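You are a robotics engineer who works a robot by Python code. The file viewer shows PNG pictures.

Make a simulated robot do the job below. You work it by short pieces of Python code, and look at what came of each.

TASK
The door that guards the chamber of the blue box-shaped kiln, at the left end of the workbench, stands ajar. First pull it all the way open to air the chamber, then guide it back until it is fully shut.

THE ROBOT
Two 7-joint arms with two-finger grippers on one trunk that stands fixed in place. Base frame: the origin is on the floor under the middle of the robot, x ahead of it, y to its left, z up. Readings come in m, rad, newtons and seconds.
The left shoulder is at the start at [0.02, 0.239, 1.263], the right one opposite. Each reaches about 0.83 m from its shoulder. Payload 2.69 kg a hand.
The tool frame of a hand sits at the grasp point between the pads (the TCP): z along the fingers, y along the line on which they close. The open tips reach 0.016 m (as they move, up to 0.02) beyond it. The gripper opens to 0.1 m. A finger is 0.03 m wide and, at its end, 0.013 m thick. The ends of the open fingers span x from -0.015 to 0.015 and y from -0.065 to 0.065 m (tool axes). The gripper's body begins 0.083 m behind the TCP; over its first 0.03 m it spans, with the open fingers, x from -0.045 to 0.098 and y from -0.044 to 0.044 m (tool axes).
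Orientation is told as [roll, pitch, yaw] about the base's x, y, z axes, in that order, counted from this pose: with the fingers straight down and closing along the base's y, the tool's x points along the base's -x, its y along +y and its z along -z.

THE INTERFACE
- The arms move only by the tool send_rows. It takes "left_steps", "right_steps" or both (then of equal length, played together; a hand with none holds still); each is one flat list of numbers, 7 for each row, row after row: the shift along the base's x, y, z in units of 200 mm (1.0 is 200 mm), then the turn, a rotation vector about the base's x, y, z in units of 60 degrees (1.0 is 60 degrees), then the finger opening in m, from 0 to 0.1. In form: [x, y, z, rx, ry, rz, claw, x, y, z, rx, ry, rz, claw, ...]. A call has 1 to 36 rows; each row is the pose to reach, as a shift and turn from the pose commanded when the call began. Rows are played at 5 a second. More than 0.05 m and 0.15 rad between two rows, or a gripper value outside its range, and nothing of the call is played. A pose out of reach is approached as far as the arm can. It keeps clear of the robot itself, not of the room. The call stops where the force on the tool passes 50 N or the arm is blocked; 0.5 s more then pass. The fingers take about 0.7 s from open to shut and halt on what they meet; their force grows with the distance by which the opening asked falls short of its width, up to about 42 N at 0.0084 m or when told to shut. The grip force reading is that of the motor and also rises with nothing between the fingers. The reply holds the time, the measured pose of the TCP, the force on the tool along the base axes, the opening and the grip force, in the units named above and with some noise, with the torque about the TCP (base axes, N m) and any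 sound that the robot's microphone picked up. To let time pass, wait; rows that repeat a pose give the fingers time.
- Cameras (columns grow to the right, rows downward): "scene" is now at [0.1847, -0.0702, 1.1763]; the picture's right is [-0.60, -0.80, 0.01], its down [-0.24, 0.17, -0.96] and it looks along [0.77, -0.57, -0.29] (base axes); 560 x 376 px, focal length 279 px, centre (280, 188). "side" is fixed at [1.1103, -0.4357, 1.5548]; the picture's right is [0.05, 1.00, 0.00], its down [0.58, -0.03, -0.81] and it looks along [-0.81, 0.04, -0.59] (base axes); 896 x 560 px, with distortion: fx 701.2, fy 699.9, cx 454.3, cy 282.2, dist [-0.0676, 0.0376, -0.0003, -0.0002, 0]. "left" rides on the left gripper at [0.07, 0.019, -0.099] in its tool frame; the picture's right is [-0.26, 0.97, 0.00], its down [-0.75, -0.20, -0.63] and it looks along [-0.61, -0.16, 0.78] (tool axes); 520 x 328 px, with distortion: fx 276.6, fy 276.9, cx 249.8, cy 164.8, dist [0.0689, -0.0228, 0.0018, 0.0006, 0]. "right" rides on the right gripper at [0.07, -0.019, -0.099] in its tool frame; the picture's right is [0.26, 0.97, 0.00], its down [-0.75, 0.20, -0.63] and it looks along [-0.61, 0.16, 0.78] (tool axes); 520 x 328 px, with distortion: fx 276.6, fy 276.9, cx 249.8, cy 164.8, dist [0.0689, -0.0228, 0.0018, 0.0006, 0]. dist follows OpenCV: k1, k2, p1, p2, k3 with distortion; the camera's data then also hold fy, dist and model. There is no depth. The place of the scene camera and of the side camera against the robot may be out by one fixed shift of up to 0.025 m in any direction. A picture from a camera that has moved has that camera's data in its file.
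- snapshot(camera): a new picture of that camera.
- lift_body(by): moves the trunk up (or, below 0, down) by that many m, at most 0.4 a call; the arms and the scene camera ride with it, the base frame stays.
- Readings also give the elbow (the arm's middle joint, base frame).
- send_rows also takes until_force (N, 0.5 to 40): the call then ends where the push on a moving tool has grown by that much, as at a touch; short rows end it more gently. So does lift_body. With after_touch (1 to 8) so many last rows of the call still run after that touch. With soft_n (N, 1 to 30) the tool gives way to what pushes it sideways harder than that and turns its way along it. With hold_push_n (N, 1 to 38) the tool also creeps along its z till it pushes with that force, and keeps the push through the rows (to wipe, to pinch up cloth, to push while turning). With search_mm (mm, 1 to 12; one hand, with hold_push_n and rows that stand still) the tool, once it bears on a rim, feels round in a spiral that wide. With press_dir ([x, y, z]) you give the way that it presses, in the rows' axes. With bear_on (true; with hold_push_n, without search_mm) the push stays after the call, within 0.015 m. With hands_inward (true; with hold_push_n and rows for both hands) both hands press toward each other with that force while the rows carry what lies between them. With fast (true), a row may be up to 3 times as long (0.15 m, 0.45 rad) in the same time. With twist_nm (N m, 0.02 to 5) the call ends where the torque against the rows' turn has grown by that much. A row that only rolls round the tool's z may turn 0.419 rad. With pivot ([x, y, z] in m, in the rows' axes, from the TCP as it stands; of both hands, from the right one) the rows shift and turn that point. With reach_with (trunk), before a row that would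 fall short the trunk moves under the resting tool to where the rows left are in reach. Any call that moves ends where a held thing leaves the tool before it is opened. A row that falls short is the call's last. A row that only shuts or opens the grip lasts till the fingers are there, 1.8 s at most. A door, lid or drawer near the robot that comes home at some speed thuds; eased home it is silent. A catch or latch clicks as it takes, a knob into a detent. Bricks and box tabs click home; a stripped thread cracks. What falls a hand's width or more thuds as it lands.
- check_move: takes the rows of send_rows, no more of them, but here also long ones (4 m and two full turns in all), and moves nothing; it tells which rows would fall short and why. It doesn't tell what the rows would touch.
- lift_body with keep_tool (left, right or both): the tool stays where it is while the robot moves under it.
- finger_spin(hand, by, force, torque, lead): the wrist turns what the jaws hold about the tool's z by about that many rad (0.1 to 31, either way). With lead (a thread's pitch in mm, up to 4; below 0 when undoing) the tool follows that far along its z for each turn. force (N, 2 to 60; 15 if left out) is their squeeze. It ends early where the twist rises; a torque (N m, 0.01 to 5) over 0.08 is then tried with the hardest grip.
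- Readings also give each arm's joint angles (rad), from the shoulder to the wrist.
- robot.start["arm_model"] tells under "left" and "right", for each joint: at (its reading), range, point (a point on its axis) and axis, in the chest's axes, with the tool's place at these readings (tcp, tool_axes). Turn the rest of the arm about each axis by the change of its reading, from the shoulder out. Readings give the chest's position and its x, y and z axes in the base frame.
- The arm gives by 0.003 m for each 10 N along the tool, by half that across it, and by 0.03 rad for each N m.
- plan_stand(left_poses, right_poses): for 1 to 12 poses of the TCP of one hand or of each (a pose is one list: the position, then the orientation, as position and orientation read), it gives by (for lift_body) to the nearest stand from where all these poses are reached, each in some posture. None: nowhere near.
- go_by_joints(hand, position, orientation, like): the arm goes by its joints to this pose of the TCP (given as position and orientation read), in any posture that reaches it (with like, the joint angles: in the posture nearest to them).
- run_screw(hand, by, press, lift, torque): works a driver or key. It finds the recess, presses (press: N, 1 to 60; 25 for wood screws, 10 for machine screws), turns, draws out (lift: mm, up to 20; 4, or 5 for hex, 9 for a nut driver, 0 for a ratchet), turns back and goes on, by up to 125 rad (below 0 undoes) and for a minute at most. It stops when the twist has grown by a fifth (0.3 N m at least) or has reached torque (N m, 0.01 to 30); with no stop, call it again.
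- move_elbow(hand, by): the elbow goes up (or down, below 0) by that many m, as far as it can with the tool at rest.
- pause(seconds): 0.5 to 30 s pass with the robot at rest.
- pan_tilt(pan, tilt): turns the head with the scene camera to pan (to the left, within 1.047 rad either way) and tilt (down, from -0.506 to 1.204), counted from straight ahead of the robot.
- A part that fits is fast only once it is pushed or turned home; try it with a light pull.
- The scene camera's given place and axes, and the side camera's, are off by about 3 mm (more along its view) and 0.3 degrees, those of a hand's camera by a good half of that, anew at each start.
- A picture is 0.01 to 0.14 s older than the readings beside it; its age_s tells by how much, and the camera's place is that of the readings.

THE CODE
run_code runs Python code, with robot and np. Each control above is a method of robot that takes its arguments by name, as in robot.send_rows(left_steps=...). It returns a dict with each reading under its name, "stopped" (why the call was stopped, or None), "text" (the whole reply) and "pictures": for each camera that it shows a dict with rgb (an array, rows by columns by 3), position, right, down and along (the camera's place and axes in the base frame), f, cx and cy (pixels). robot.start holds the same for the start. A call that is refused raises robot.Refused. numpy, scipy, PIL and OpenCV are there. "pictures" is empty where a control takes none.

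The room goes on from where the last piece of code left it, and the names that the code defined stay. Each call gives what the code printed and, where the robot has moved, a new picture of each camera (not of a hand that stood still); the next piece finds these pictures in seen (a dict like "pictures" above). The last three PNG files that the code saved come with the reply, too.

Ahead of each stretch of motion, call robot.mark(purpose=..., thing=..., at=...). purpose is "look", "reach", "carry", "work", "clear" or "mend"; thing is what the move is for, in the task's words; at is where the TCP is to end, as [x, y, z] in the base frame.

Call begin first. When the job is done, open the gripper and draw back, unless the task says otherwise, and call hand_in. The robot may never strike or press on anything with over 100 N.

Request:
begin()

```text
The code runs in /workdir/runs/start0.
time: 0.0
left_position: [0.4271, -0.0583, 1.1783]
left_orientation: [0.001, 0.0, 0.002]
left_force: [-0.1, -0.5, -0.5]
left_moment: [0.06, -0.02, -0.03]
left_grip_width: 0.0997
left_gripper_force: 0.1
left_joint angles: [2.066, 0.042, 1.354, 1.457, 2.072, 1.454, -1.808]
left_elbow: [0.3081, 0.2234, 1.4087]
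right_position: [0.3284, -0.371, 1.1764]
right_orientation: [0.002, 0.001, 0.001]
right_force: [-0.2, 0.5, 0.1]
right_moment: [0.04, 0.02, 0.0]
right_grip_width: 0.1
right_gripper_force: 0.1
right_joint angles: [2.971, 0.023, -0.464, 2.19, 0.096, -0.777, -0.529]
right_elbow: [0.1016, -0.2597, 1.5753]
trunk travel left (down, up): [-0.49, 0.2]
chest position: [0.0223, 0.0004, 1.2629]
chest axes: [[0.9999, 0.0002, -0.0173], [-0.0002, 1.0, 0.0], [0.0173, 0.0, 0.9999]]
head pan, tilt: [-0.639, 0.284]
at 0 s; pictures: scene, right, left, side
```

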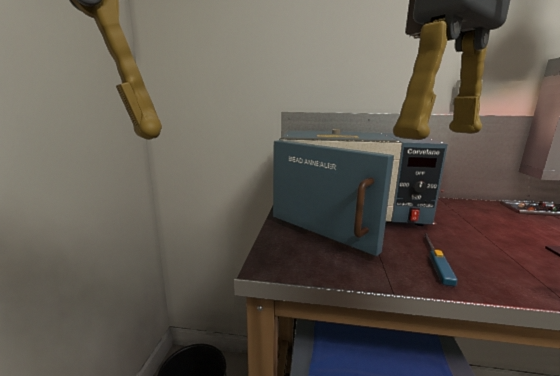

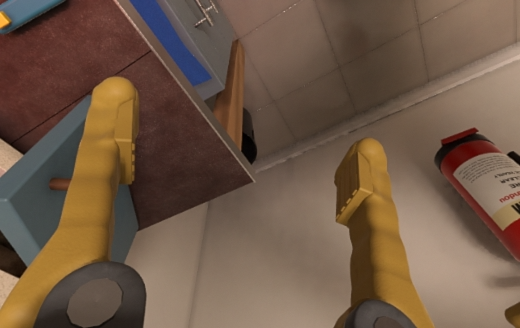

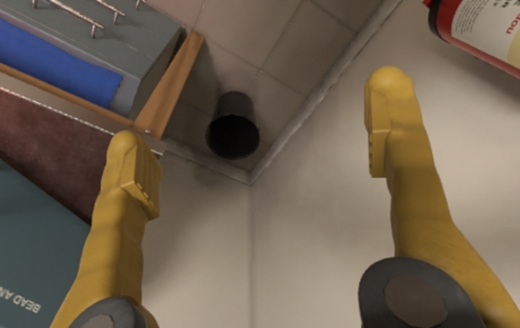

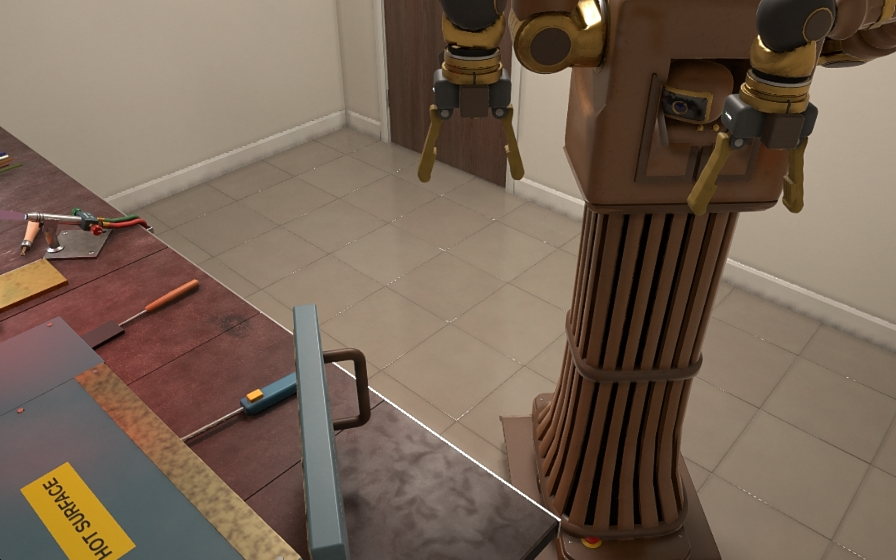

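```python
from PIL import Image
import cv2
S=robot.start
print(S.keys())
P=S['pictures']
for k,v in P.items():
    print(k,{a:(b if a!='rgb' else b.shape) for a,b in v.items()})
print(S['arm_model'])
def crop(p,box,s,name):
    im=Image.fromarray(p['rgb']).crop(box)
    im=im.resize((im.width*s,im.height*s),Image.BICUBIC); im.save(name)
crop(P['scene'],(230,100,470,310),5,'a.png')
crop(P['side'],(220,280,460,560),4,'b.png')
```

```text
dict_keys(['stopped', 'text', 'time', 'left_position', 'left_orientation', 'left_force', 'left_moment', 'left_grip_width', 'left_gripper_force', 'left_joint angles', 'left_elbow', 'right_position', 'right_orientation', 'right_force', 'right_moment', 'right_grip_width', 'right_gripper_force', 'right_joint angles', 'right_elbow', 'trunk travel left (down, up)', 'chest position', 'chest axes', 'head pan, tilt', 'pictures', 'arm_model'])
scene {'position': array([ 0.1847, -0.0702,  1.1763]), 'right': array([-0.5963, -0.8027,  0.0103]), 'down': array([-0.2415,  0.1672, -0.9559]), 'along': array([ 0.7656, -0.5725, -0.2936]), 'f': 279.2, 'cx': 280.0, 'cy': 188.0, 'age_s': 0.102, 'rgb': (376, 560, 3)}
right {'position': array([ 0.2588, -0.3909,  1.2753]), 'right': array([-0.2584,  0.966 ,  0.0026]), 'down': array([0.7512, 0.1993, 0.6293]), 'along': array([ 0.6074,  0.1646, -0.7772]), 'f': 276.6, 'cx': 249.8, 'cy': 164.8, 'fy': 276.9, 'dist': array([ 0.0689, -0.0228,  0.0018,  0.0006,  0.    ]), 'model': 'radial', 'age_s': 0.102, 'rgb': (328, 520, 3)}
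left {'position': array([ 0.3583, -0.0406,  1.2765]), 'right': array([2.557e-01, 9.668e-01, 8.000e-04]), 'down': array([ 0.7514, -0.1992,  0.629 ]), 'along': array([ 0.6083, -0.1602, -0.7774]), 'f': 276.6, 'cx': 249.8, 'cy': 164.8, 'fy': 276.9, 'dist': array([ 0.0689, -0.0228,  0.0018,  0.0006,  0.    ]), 'model': 'radial', 'age_s': 0.122, 'rgb': (328, 520, 3)}
side {'position': array([ 1.1103, -0.4357,  1.5548]), 'right': array([0.0472, 0.9989, 0.    ]), 'down': array([ 0.5845, -0.0276, -0.8109]), 'along': array([-0.81  ,  0.0383, -0.5851]), 'f': 701.2, 'cx': 454.3, 'cy': 282.2, 'fy': 699.9, 'dist': array([-0.0676,  0.0376, -0.0003, -0.0002,  0.    ]), 'model': 'radial', 'age_s': 0.113, 'rgb': (560, 896, 3)}
{'left': {'at': [2.06682, 0.04241, 1.3542, 1.45718, 2.07153, 1.45368, -1.80886], 'range': [[-1.15192, 2.96706], [-0.40143, 2.56563], [-2.56563, 2.56563], [0.03491, 2.51327], [-2.86234, 2.86234], [-2.00713, 2.00713], [-3.00197, 3.00197]], 'point': [[-0.0018, 0.1698, 0.0004], [-0.0018, 0.2389, 0.0004], [0.0824, 0.243, 0.0479], [0.283, 0.2237, 0.1537], [0.3309, 0.1363, 0.1582], [0.3793, -0.0589, 0.1359], [0.3812, -0.0588, 0.0809]], 'axis': [[0.0, -1.0, 0.0], [-0.4911, 0.0, 0.8711], [-0.8703, -0.0425, -0.4906], [0.4717, 0.2146, -0.8553], [-0.2393, 0.9647, 0.1101], [0.9709, 0.237, 0.0337], [-0.0344, -0.0014, 0.9994]], 'slides': [False, False, False, False, False, False, False], 'tcp': [0.3864, -0.0586, -0.069], 'tool_axes': [[-0.9994, -0.0013, -0.0344], [-0.0014, 1.0, 0.0014], [0.0344, 0.0014, -0.9994]]}, 'right': {'at': [2.96985, 0.02269, -0.46461, 2.18986, 0.09617, -0.77632, -0.52918], 'range': [[-1.15192, 2.96706], [-0.40143, 2.56563], [-2.56563, 2.56563], [0.03491, 2.51327], [-2.86234, 2.86234], [-2.00713, 2.00713], [-3.00197, 3.00197]], 'point': [[-0.0018, -0.1697,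 0.0004], [-0.0018, -0.2388, 0.0004], [0.0131, -0.241, 0.096], [0.0739, -0.2593, 0.3145], [0.1526, -0.3011, 0.2698], [0.2799, -0.3722, 0.1294], [0.2818, -0.3721, 0.0745]], 'axis': [[0.0, -1.0, 0.0], [0.9881, 0.0, -0.1539], [0.1539, -0.0227, 0.9878], [0.4459, 0.8938, -0.0489], [0.6289, -0.3517, -0.6934], [-0.505, -0.8629, -0.0203], [0.0345, 0.0033, -0.9994]], 'slides': [False, False, False, False, False, False, False], 'tcp': [0.287, -0.3715, -0.0754], 'tool_axes': [[-0.9994, 0.0005, -0.0345], [0.0004, 1.0, 0.0034], [0.0345, 0.0033, -0.9994]]}}
at 0 s; pictures: a.png, b.png
```

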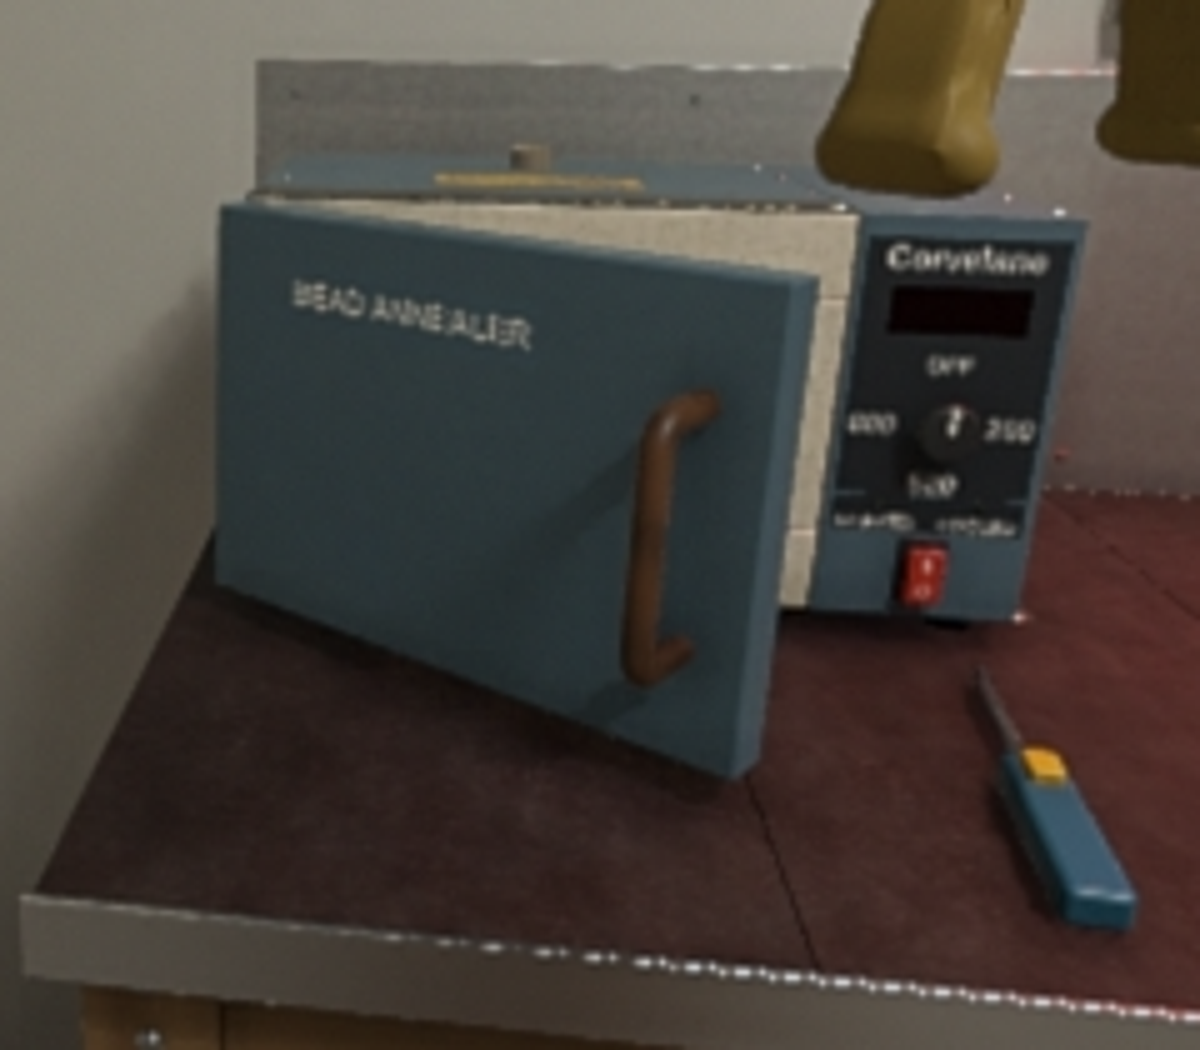

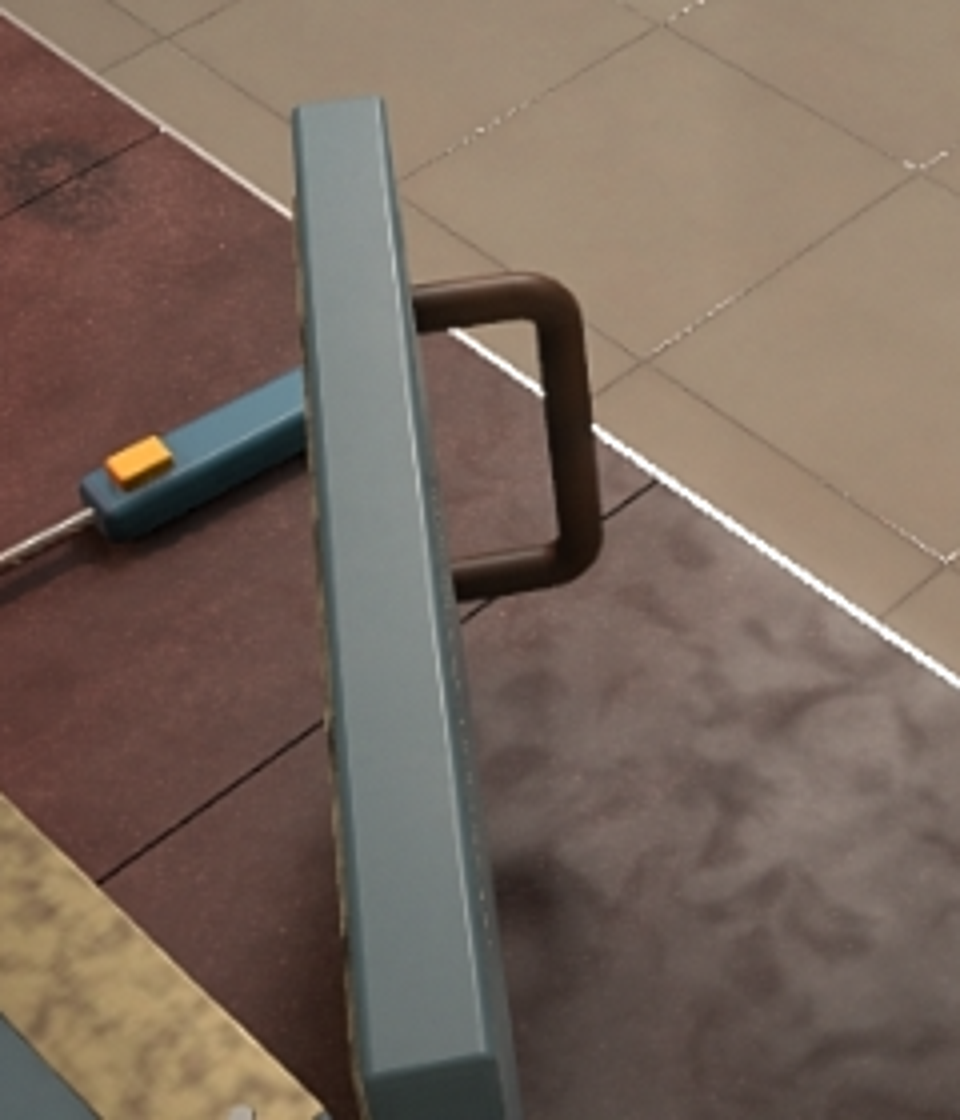

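```python
def ray(p,u,v):
    fy=p.get('fy',p['f'])
    K=np.array([[p['f'],0,p['cx']],[0,fy,p['cy']],[0,0,1.]])
    d=np.array(p.get('dist',np.zeros(5)),float)
    x,y=cv2.undistortPoints(np.array([[[u,v]]],float),K,d)[0,0]
    r=p['right']*x+p['down']*y+p['along']
    return np.array(p['position']),r/np.linalg.norm(r)
def proj(p,X):
    X=np.atleast_2d(X)-p['position']
    c=np.stack([X@p['right'],X@p['down'],X@p['along']],1)
    fy=p.get('fy',p['f'])
    K=np.array([[p['f'],0,p['cx']],[0,fy,p['cy']],[0,0,1.]])
    d=np.array(p.get('dist',np.zeros(5)),float)
    return cv2.projectPoints(c,np.zeros(3),np.zeros(3),K,d)[0][:,0]
def tri(*rs):
    A=np.zeros((3,3));b=np.zeros(3)
    for o,d in rs:
        M=np.eye(3)-np.outer(d,d);A+=M;b+=M@o
    X=np.linalg.solve(A,b)
    return X,[round(float(np.linalg.norm(np.cross(X-o,d))),4) for o,d in rs]
def onz(r,z):
    o,d=r; return o+d*(z-o[2])/d[2]
np.set_printoptions(precision=4,suppress=True)
pts={'free_out':((388,156.2),(316,304.5)),'free_in':((393.6,155.4),(293.75,306.5)),'hinge_out':((274.2,141.4),(344.25,544)),
'h_top':((362.4,184),(360,353.75)),'h_bot':((357.6,233.6),(365,420.5)),'tab':((234.4,279),(559,520)),'btn':((439,252.5),(254.7,394.5))}
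X={}
for k,(a,b) in pts.items():
    X[k],e=tri(ray(P['scene'],*a),ray(P['side'],*b)); print(k,X[k],e)
for h in('left','right'):
    t=np.array(S[h+'_position'])
    for s in(-1,1):
        q=t+[0,s*0.0565,-0.016]
        print(h,s,proj(P['scene'],q),proj(P['side'],q))
print(proj(P['right'],X['tab']),proj(P['left'],X['tab']))
crop(P['side'],(400,80,830,240),3,'a.png')
crop(P['right'],(0,0,300,328),3,'b.png')
crop(P['left'],(0,0,300,328),3,'c.png')
```

```text
free_out [ 0.4889 -0.5595  1.0793] [0.0012, 0.0012]
free_in [ 0.4914 -0.5837  1.0785] [0.0019, 0.0019]
hinge_out [ 0.7917 -0.5046  1.0771] [0.0012, 0.0012]
h_top [ 0.5096 -0.5145  1.0245] [0.0003, 0.0003]
h_bot [ 0.5108 -0.517   0.9162] [0.0002, 0.0002]
tab [ 0.6147 -0.2853  0.843 ] [0.0027, 0.0027]
btn [ 0.4106 -0.6775  0.866 ] [0.0014, 0.0014]
left -1 [[138.747  119.7466]] [[706.1589 203.7646]]
left 1 [[-90.1922 125.457 ]] [[800.6193 201.9773]]
right -1 [[455.749  118.6937]] [[431.0418 171.1054]]
right 1 [[400.9252 121.8031]] [[522.0688 169.2219]]
[[254.1186 172.743 ]] [[160.1504 148.4753]]
at 0 s; pictures: a.png, b.png, c.png
```

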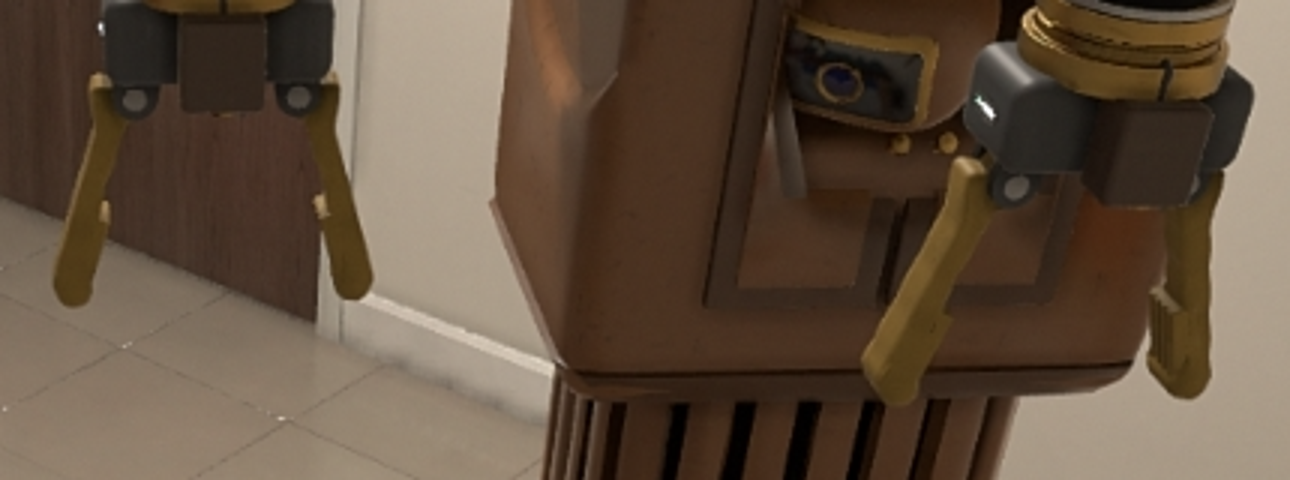

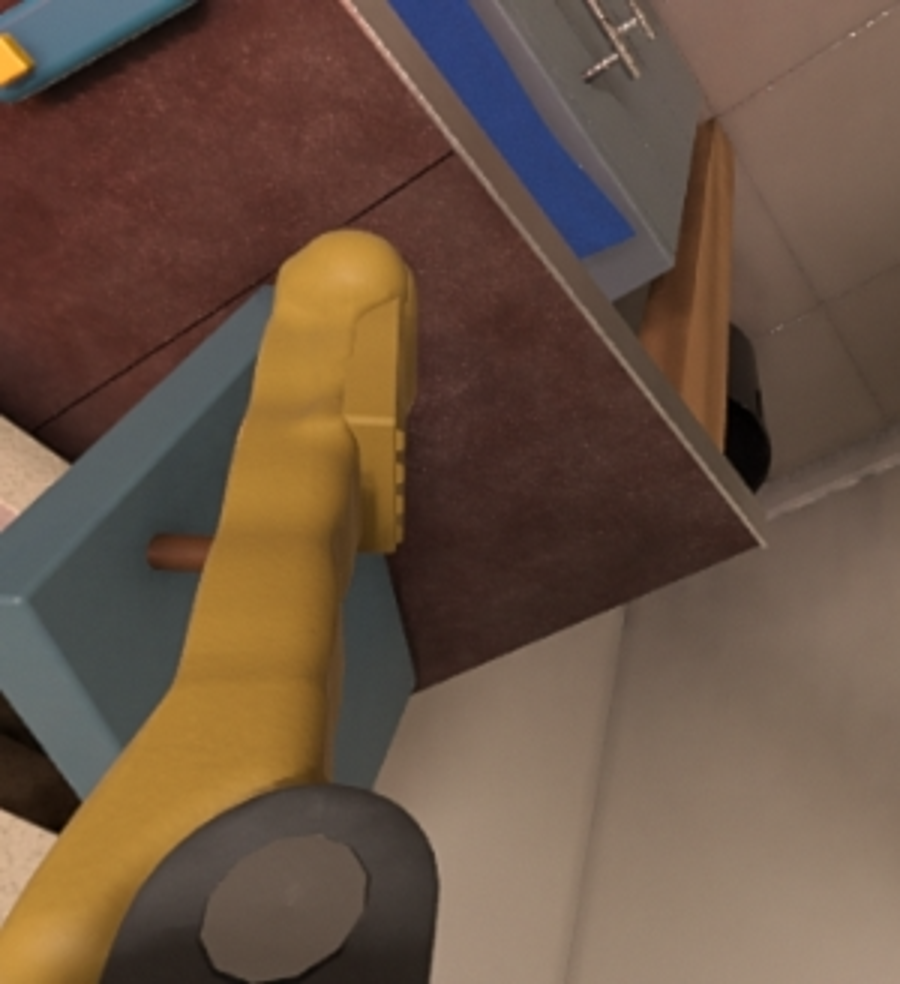

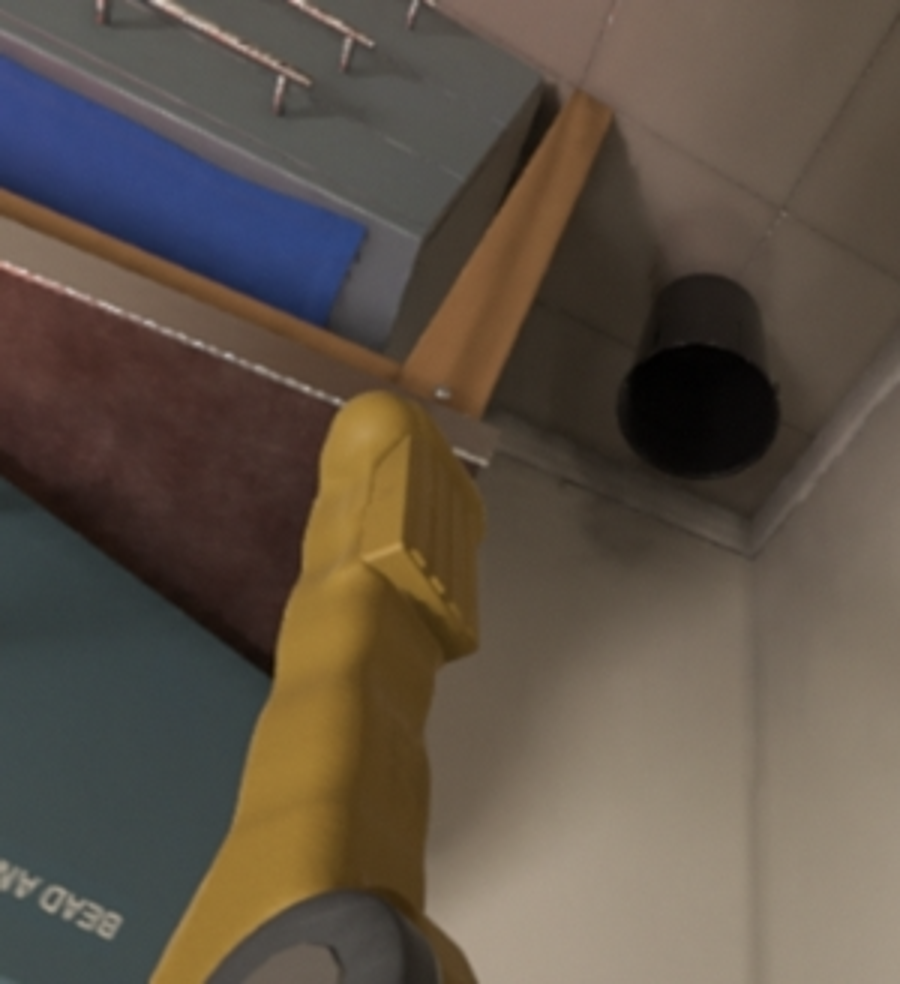

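```python
from scipy.optimize import least_squares
print(tri(ray(P['right'],255,182),ray(P['left'],163,154.3)))
# tip centres (approx 7 mm behind the end)
for h,s,a,b in [('right',1,(412,130),(518,175)),('right',-1,(466,126),(424.5,177)),('left',-1,(148,129),(698,208))]:
    x,e=tri(ray(P['scene'],*a),ray(P['side'],*b))
    q=np.array(S[h+'_position'])+[0,s*0.0575,-0.010]
    print(h,s,x,e,q-x)
def shifted(p,d):
    q=dict(p);q['position']=p['position']+d;return q
obs=[{'scene':(234.4,279),'side':(559,520),'right':(255,182),'left':(163,154.3)},
{'scene':(388,156.2),'side':(316,304.5),'right':(6.7,200)},
{'scene':(439,252.5),'side':(254.7,394.5),'right':(1.5,21)},
]
def res(d):
    r=[]
    for o in obs:
        rs=[ray(shifted(P[c],d) if c in('scene','side') else P[c],*uv) for c,uv in o.items()]
        x,_=tri(*rs)
        for oo,dd in rs:r+=list(np.cross(x-oo,dd))
    return np.array(r)
f=least_squares(res,np.zeros(3));print(f.x,np.abs(f.fun).max())
```

```text
(array([ 0.6233, -0.2801,  0.8568]), [0.0028, 0.0028])
right 1 [ 0.321  -0.3191  1.1514] [0.0025, 0.0025] [0.0074 0.0056 0.015 ]
right -1 [ 0.3207 -0.4362  1.1507] [0.002, 0.002] [0.0077 0.0077 0.0157]
left -1 [ 0.4234 -0.1207  1.155 ] [0.0009, 0.0009] [0.0037 0.0049 0.0133]
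[0.0112 0.0052 0.0116] 0.0028611193776015287
at 0 s; pictures: none, as the robot has not moved
```

```python
D=np.array([0.008,0.006,0.014])
sc,sd=shifted(P['scene'],D),shifted(P['side'],D)
pts.update({'k_right':((447.4,144),(62,317)),'k_mid':((402,142.4),(104,363)),'k_left':((280,138.4),(301,558))})
for k,(a,b) in pts.items():
    X[k],e=tri(ray(sc,*a),ray(sd,*b)); print(k,X[k],e)
zt=1.092
for n,uv in dict(fo=(316,304.5),fi=(293.2,306.5),ho=(344.25,544),hi=(311.25,548.75),kl=(301,558),km=(104,363),kr=(62,317)).items():
    print(n,onz(ray(sd,*uv),zt))
a=onz(ray(sd,559,520),0.857);b=onz(ray(sd,150,229),0.857);print('bench edge',a,b,np.degrees(np.arctan2(*(b-a)[1::-1])))
print('wall',onz(ray(P['left'],250,184),0.08),onz(ray(P['left'],400,0),0.08),onz(ray(P['right'],258,175),0.08),onz(ray(P['right'],519,58),0.08))
print('ext',tri(ray(P['right'],460,140),ray(P['left'],432,5)))
crop(P['side'],(250,480,380,560),8,'a.png')
crop(P['scene'],(255,120,325,230),10,'b.png')
```

```text
free_out [ 0.4969 -0.5535  1.0933] [0.0012, 0.0012]
free_in [ 0.4994 -0.5777  1.0925] [0.0019, 0.0019]
hinge_out [ 0.7997 -0.4986  1.0911] [0.0012, 0.0012]
h_top [ 0.5176 -0.5085  1.0385] [0.0003, 0.0003]
h_bot [ 0.5188 -0.511   0.9302] [0.0002, 0.0002]
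tab [ 0.6227 -0.2793  0.857 ] [0.0027, 0.0027]
btn [ 0.4186 -0.6715  0.88  ] [0.0014, 0.0014]
k_right [ 0.5088 -0.8314  1.0943] [0.0014, 0.0014]
k_mid [ 0.5879 -0.7564  1.0951] [0.0019, 0.0019]
k_left [ 0.8142 -0.5291  1.0959] [0.0018, 0.0018]
fo [ 0.4935 -0.5546  1.092 ]
fi [ 0.496  -0.5797  1.092 ]
ho [ 0.7993 -0.4995  1.092 ]
hi [ 0.8025 -0.5245  1.092 ]
kl [ 0.8102 -0.5314  1.092 ]
km [ 0.5818 -0.7603  1.092 ]
kr [ 0.5037 -0.8348  1.092 ]
bench edge [ 0.6215 -0.2818  0.857 ] [-0.0739 -0.9718  0.857 ] -135.22182252021676
wall [ 1.4353 -0.3232  0.08  ] [0.6821 0.4454 0.08  ] [ 1.2535 -0.0729  0.08  ] [0.3641 0.782  0.08  ]
ext (array([0.5516, 0.2925, 0.6142]), [0.0127, 0.0127])
at 0 s; pictures: a.png, b.png
```

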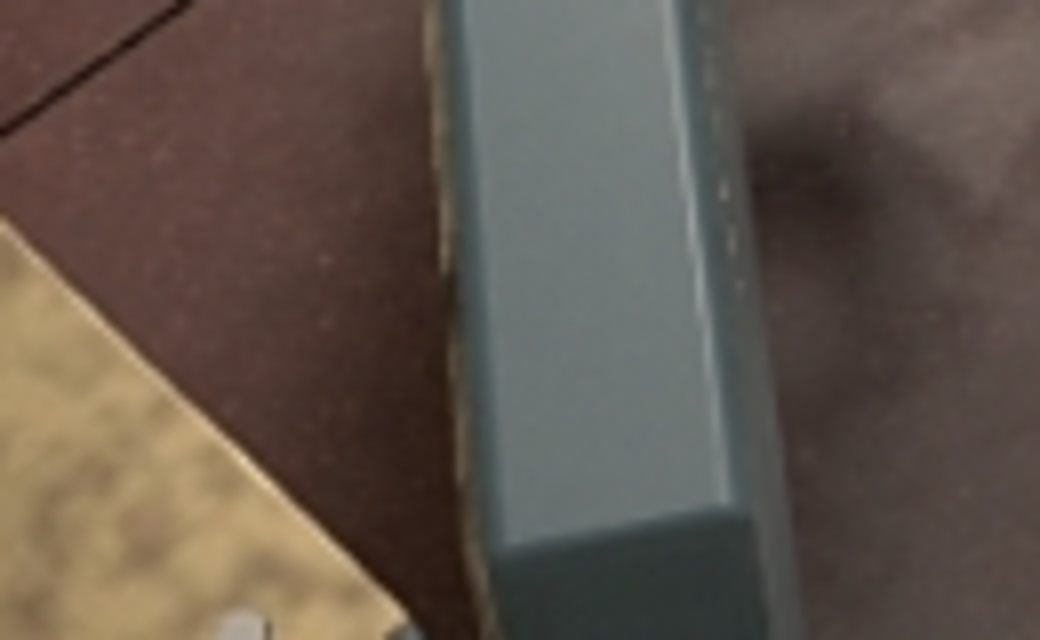

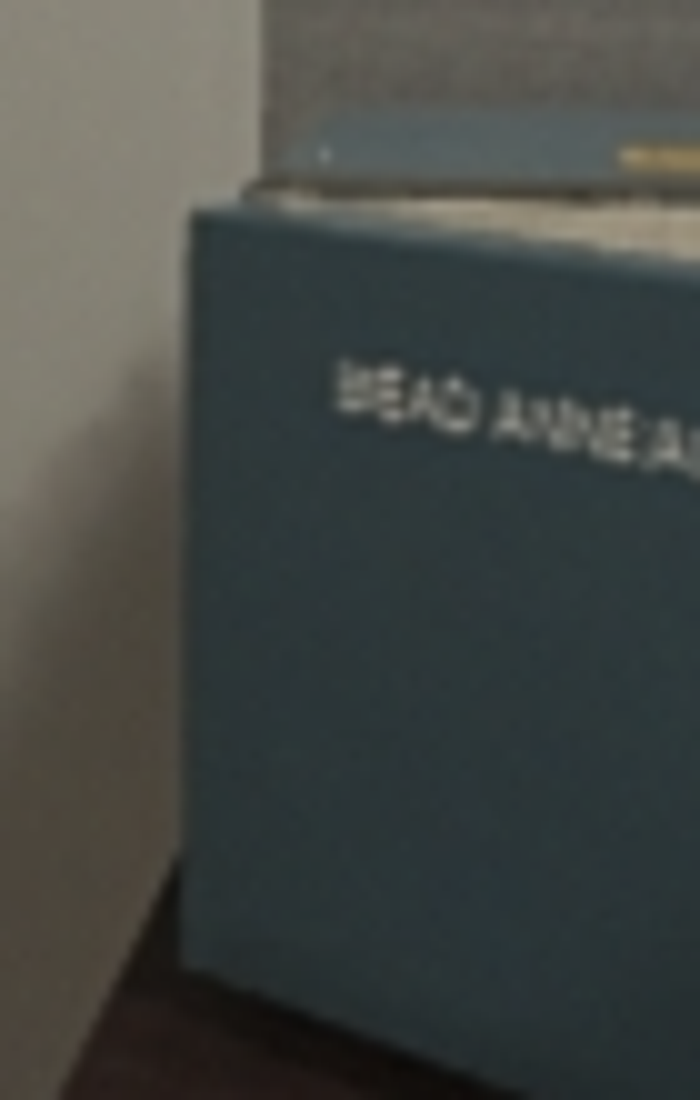

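```python
from scipy.spatial.transform import Rotation as Rot, Slerp
H=np.array([0.805,-0.526]); B0=np.array([0.518,-0.510]); TH0=34.6
def rz(a): return Rot.from_euler('z',a,degrees=True)
def bar(th,z=0.988):
    v=rz(-(th-TH0)).apply([*(B0-H),0]); return np.array([H[0]+v[0],H[1]+v[1],z])
for th in (0,35,90,100,105,110,115,120):
    out=[]
    for az in (-45,-55,-65,-75,-90):
        r=robot.plan_stand(right_poses=[[*bar(th),0,np.radians(-80),np.radians(az)]])
        out.append((az,r.get('by')))
    print(th,bar(th),out)
print(r)
```

```text
0 [ 0.5597 -0.6758  0.988 ] [(-45, -0.2), (-55, -0.2), (-65, -0.2), (-75, -0.2), (-90, -0.2)]
35 [ 0.5181 -0.508   0.988 ] [(-45, 0.0), (-55, 0.0), (-65, 0.0), (-75, -0.1), (-90, -0.2)]
90 [ 0.6552 -0.2807  0.988 ] [(-45, -0.2), (-55, -0.2), (-65, -0.2), (-75, None), (-90, None)]
100 [ 0.7001 -0.2584  0.988 ] [(-45, -0.2), (-55, -0.2), (-65, None), (-75, None), (-90, None)]
105 [ 0.7238 -0.2503  0.988 ] [(-45, -0.3), (-55, None), (-65, None), (-75, None), (-90, None)]
110 [ 0.7481 -0.2442  0.988 ] [(-45, None), (-55, None), (-65, None), (-75, None), (-90, None)]
115 [ 0.7729 -0.2404  0.988 ] [(-45, None), (-55, None), (-65, None), (-75, None), (-90, None)]
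120 [ 0.7979 -0.2386  0.988 ] [(-45, None), (-55, None), (-65, None), (-75, None), (-90, None)]
{'stopped': None, 'text': 'by: None', 'by': None, 'pictures': {}}
at 0 s; pictures: scene, side
```

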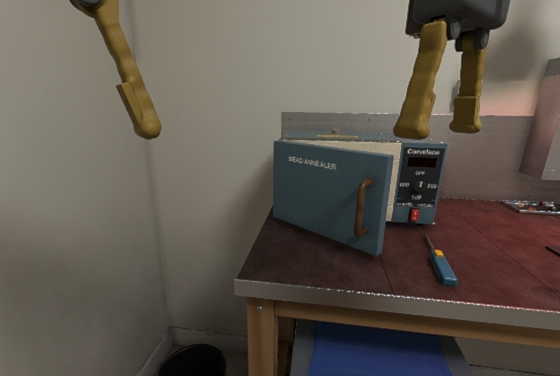

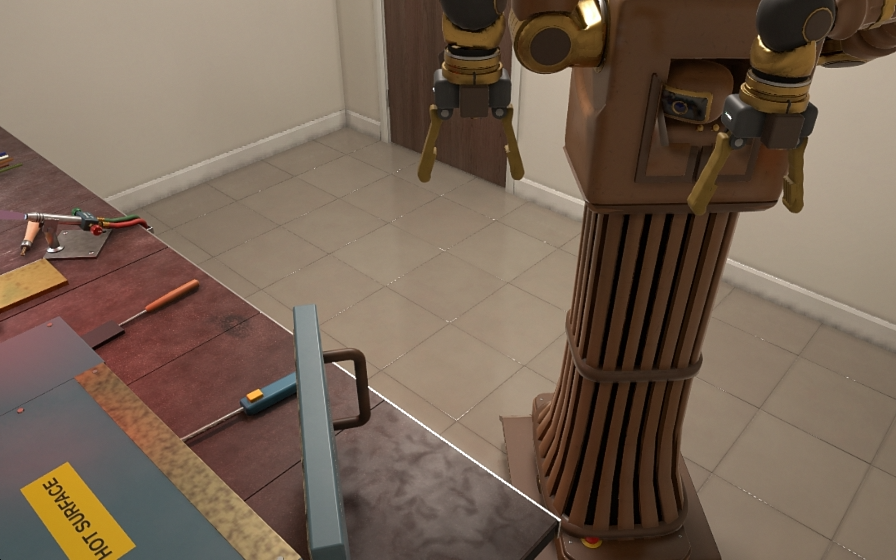

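```python
def ori(az,dn=10): return Rot.from_euler('xyz',[0,-(90-dn),az],degrees=True)
def fwd(az,dn=10): return ori(az,dn).apply([0,0,-1])
def rows(p0,R0,poses):
    o=[]
    for p,R,g in poses:
        o+=[*((np.array(p)-p0)/0.2),*((R*R0.inv()).as_rotvec()/np.radians(60)),g]
    return [float(x) for x in o]
def line(p0,R0,g0,p1,R1,g1,n,ease=0.5):
    s=Slerp([0,1],Rot.concatenate([R0,R1]));o=[]
    for i in range(1,n+1):
        t=i/n; t=min(1,(1-ease)*t+ease*(3*t*t-2*t**3))
        o.append((p0+(np.array(p1)-p0)*t,s(t),g0+(g1-g0)*t))
    return o
AZ=-62
pR=np.array(S['right_position']);pL=np.array(S['left_position']);I=Rot.identity()
pre=bar(TH0)-0.07*fwd(AZ)
print(pre)
rr=rows(pR,I,line(pR,I,0.1,pre+[0,0,0.22],ori(AZ),0.044,15))
ll=rows(pL,I,line(pL,I,0.1,[0.38,0.15,pL[2]],I,0.1,15))
print(robot.check_move(left_steps=ll,right_steps=rr)['text'])
ext=[(bar(t)+[0,0,0.22],ori(a),0.01) for t,a in [(35,-62),(45,-62),(55,-62),(65,-62),(75,-62),(85,-62),(90,-62),(95,-60),(100,-56),(103,-53),(106,-50),(110,-50)]]
print(robot.check_move(left_steps=ll+ll[-7:]*len(ext),right_steps=rr+rows(pR,I,ext))['text'])
```

```text
[ 0.4856 -0.4491  1.0002]
every row is in reach
every row is in reach
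at 0 s; pictures: scene, side
```

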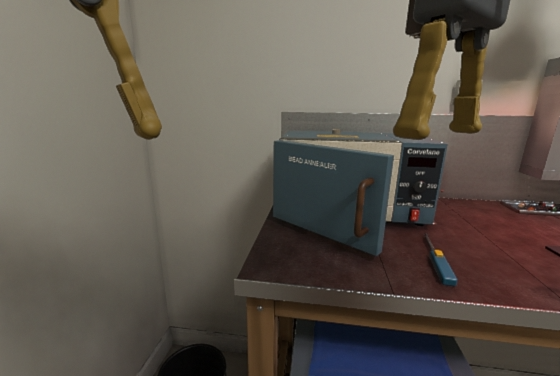

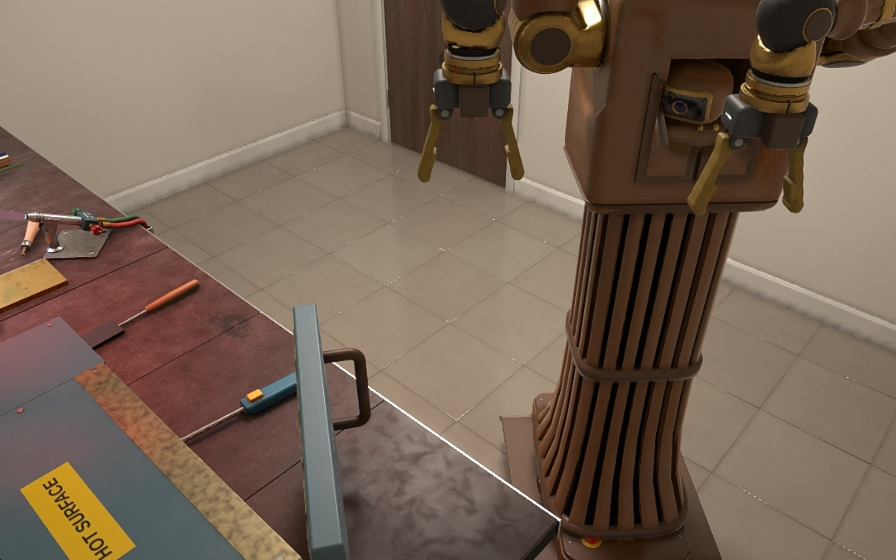

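```python
AZ=-56
pre=bar(TH0)-0.06*fwd(AZ)
robot.mark(purpose='reach',thing='handle of the kiln door',at=[float(x) for x in pre])
r=robot.lift_body(by=-0.22); print(r['text'])
pR=np.array(r['right_position']);pL=np.array(r['left_position'])
RR=Rot.from_euler('xyz',r['right_orientation'])
if r['stopped'] is None and abs(pR[2]-0.956)<0.02:
    rr=rows(pR,RR,line(pR,RR,0.1,pre,ori(AZ),0.04,15))
    ll=rows(pL,I,line(pL,I,0.1,[0.38,0.15,pL[2]],I,0.1,15))
    c=robot.check_move(left_steps=ll,right_steps=rr)['text'];print(c)
    if 'every row' in c:
        r=robot.send_rows(left_steps=ll,right_steps=rr);print(r['text'])
```

```text
time: 3.1
left_position: [0.4266, -0.0579, 0.9601]
left_orientation: [0.001, 0.0, 0.002]
left_force: [0.6, 0.4, 0.6]
left_moment: [0.0, 0.01, -0.01]
left_grip_width: 0.0997
left_gripper_force: 0.0
left_joint angles: [2.066, 0.042, 1.351, 1.447, 2.073, 1.457, -1.82]
left_elbow: [0.3084, 0.2255, 1.1917]
right_position: [0.3274, -0.3708, 0.9576]
right_orientation: [0.002, 0.001, 0.001]
right_force: [-0.6, 0.9, 0.2]
right_moment: [-0.04, 0.01, 0.0]
right_grip_width: 0.1
right_gripper_force: 0.1
right_joint angles: [2.964, 0.023, -0.457, 2.178, 0.098, -0.782, -0.522]
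right_elbow: [0.1036, -0.2598, 1.355]
trunk travel left (down, up): [-0.27, 0.42]
chest position: [0.0181, 0.0, 1.0421]
chest axes: [[0.9999, 0.0002, -0.0172], [-0.0002, 1.0, 0.0001], [0.0172, -0.0001, 0.9999]]
head pan, tilt: [-0.639, 0.284]
every row is in reach
time: 7.7
left_position: [0.3785, 0.1502, 0.9596]
left_orientation: [0.001, 0.0, 0.002]
left_force: [0.1, -0.2, -0.1]
left_moment: [0.0, -0.02, 0.02]
left_grip_width: 0.0997
left_gripper_force: 0.1
left_joint angles: [2.173, 0.702, 1.29, 2.047, 2.012, 1.478, -1.878]
left_elbow: [0.2435, 0.4219, 1.1842]
right_position: [0.4853, -0.4609, 0.9978]
right_orientation: [0.022, -1.401, -0.994]
right_force: [0.0, 0.8, -0.7]
right_moment: [0.01, 0.01, 0.02]
right_grip_width: 0.0388
right_gripper_force: 0.0
right_joint angles: [2.534, -0.192, -0.316, 2.189, 0.92, 0.901, -0.08]
right_elbow: [0.2265, -0.189, 1.2878]
left joints allow a turn about the tool's z of: [1.047, -5.585]
right joints allow a turn about the tool's z of: [4.363, -0.349]
trunk travel left (down, up): [-0.27, 0.42]
chest position: [0.0182, 0.0001, 1.0419]
chest axes: [[0.9999, 0.0001, -0.0172], [-0.0001, 1.0, -0.0001], [0.0172, 0.0001, 0.9999]]
head pan, tilt: [-0.639, 0.284]
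at 8 s; pictures: scene, right, left, side
```

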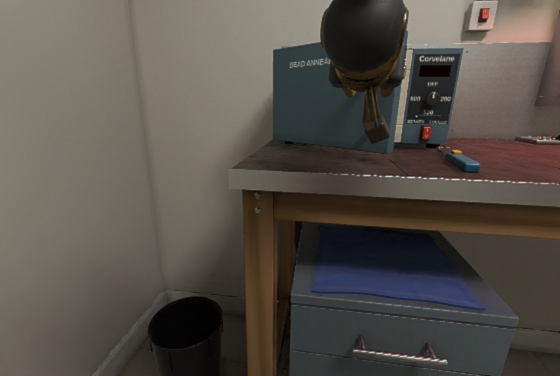

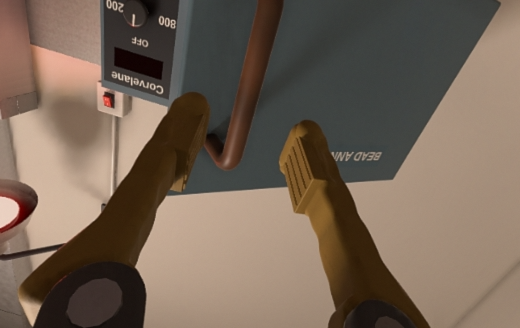

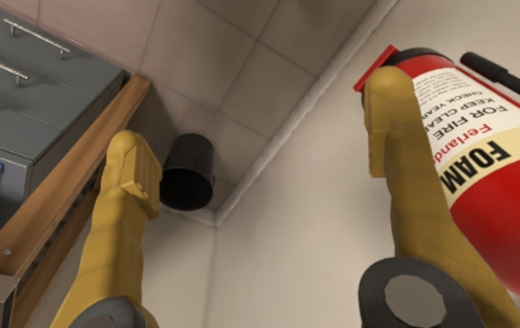

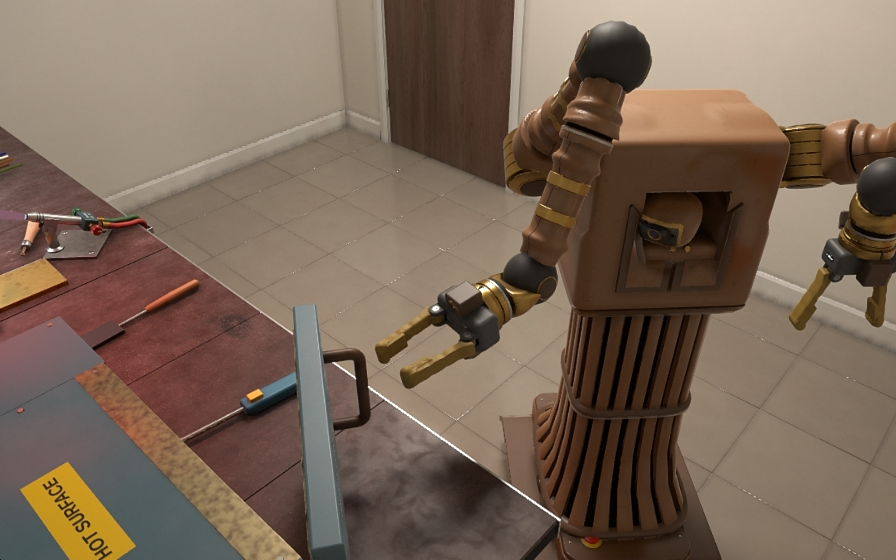

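```python
from PIL import ImageDraw
def overlay(p,Xs,name,box=None,s=3):
    im=Image.fromarray(p['rgb'])
    if box is None: box=(0,0,im.width,im.height)
    im=im.crop(box); im=im.resize((im.width*s,im.height*s),Image.BICUBIC); d=ImageDraw.Draw(im)
    for u,v in proj(p,np.array(Xs)):
        u=(u-box[0])*s;v=(v-box[1])*s
        d.ellipse([u-3,v-3,u+3,v+3],fill=(0,255,0))
    im.save(name)
P1=dict(seen)
Xs=[bar(TH0,z) for z in np.linspace(0.93,1.0385,8)]+[X['hinge_out'],X['free_out'],X['k_right'],np.array(r['right_position'])]
overlay(P1['right'],Xs,'a.png')
RR=Rot.from_euler('xyz',r['right_orientation']);pR=np.array(r['right_position'])
Xs+=[pR+RR.apply([0,s*0.026,-0.018]) for s in(-1,1)]
overlay(shifted(P1['side'],D),Xs,'b.png',(270,280,510,450),5)
```

```text
at 8 s; pictures: a.png, b.png
```

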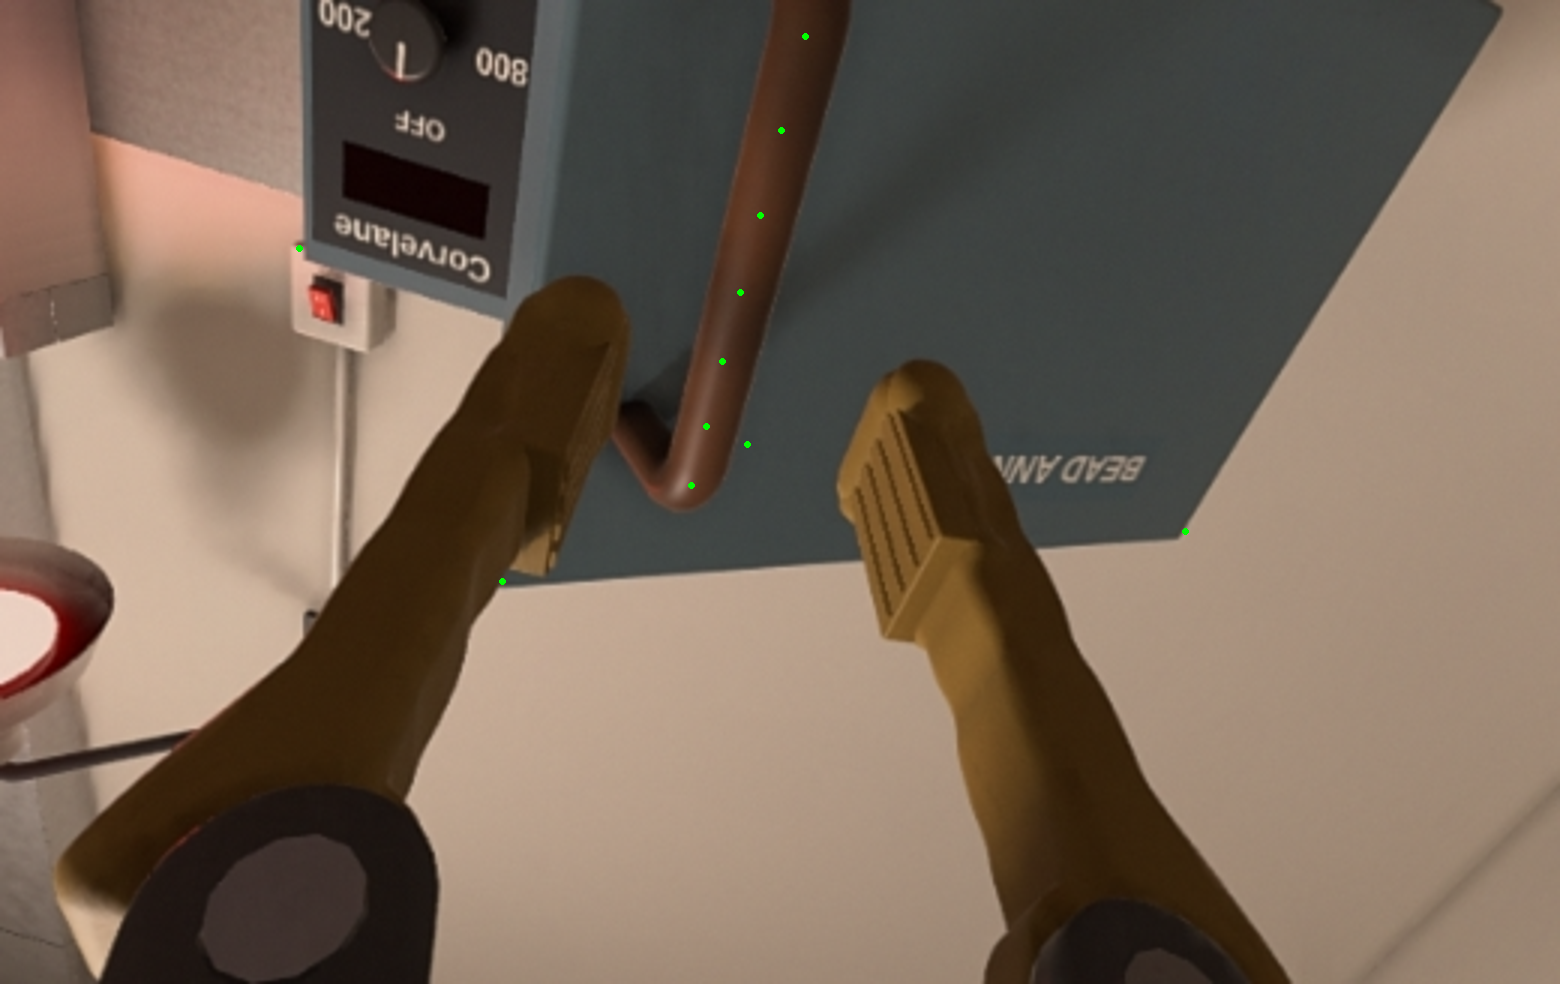

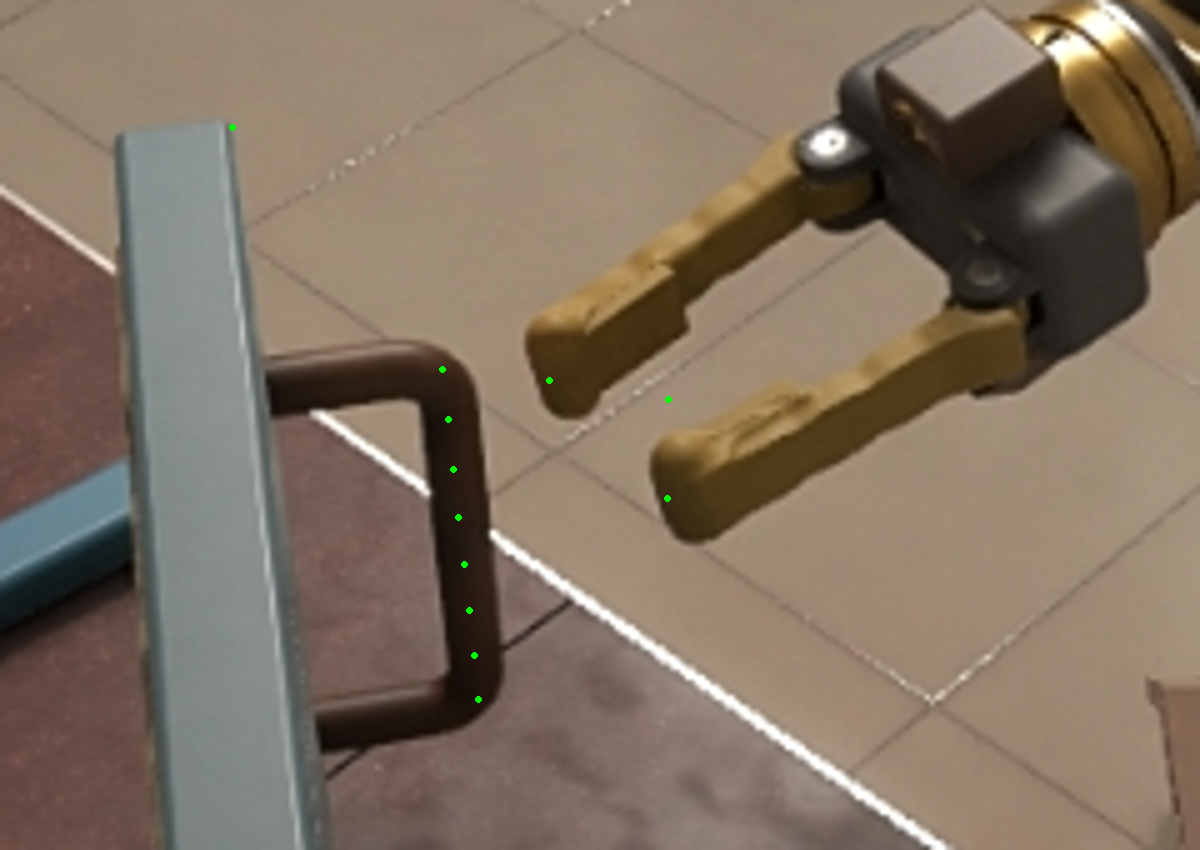

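```python
g=bar(TH0)+0.004*fwd(AZ)
robot.mark(purpose='reach',thing='handle of the kiln door',at=[float(x) for x in g])
ps=line(pre,ori(AZ),0.04,g,ori(AZ),0.03,6)+[(g,ori(AZ),0.0095)]
r=robot.send_rows(right_steps=rows(pre,ori(AZ),ps));print(r['text'])
```

```text
time: 9.7
left_position: [0.3785, 0.1502, 0.9595]
left_orientation: [0.001, 0.001, 0.002]
left_force: [-0.8, -0.4, -0.2]
left_moment: [0.01, -0.02, 0.03]
left_grip_width: 0.0997
left_gripper_force: 0.0
left_joint angles: [2.173, 0.702, 1.29, 2.047, 2.012, 1.478, -1.878]
left_elbow: [0.2435, 0.4219, 1.1842]
right_position: [0.5201, -0.5143, 0.987]
right_orientation: [0.008, -1.397, -0.982]
right_force: [0.4, -0.5, 0.1]
right_moment: [-0.02, -0.02, 0.03]
right_grip_width: 0.0092
right_gripper_force: 0.1
right_joint angles: [2.428, -0.065, -0.401, 2.005, 0.827, 0.855, -0.105]
right_elbow: [0.254, -0.2265, 1.2708]
right joints allow a turn about the tool's z of: [4.189, -0.873]
trunk travel left (down, up): [-0.27, 0.42]
chest position: [0.0182, 0.0001, 1.0419]
chest axes: [[0.9999, 0.0, -0.0173], [0.0, 1.0, 0.0], [0.0173, 0.0, 0.9999]]
head pan, tilt: [-0.639, 0.284]
at 10 s; pictures: scene, right, side
```

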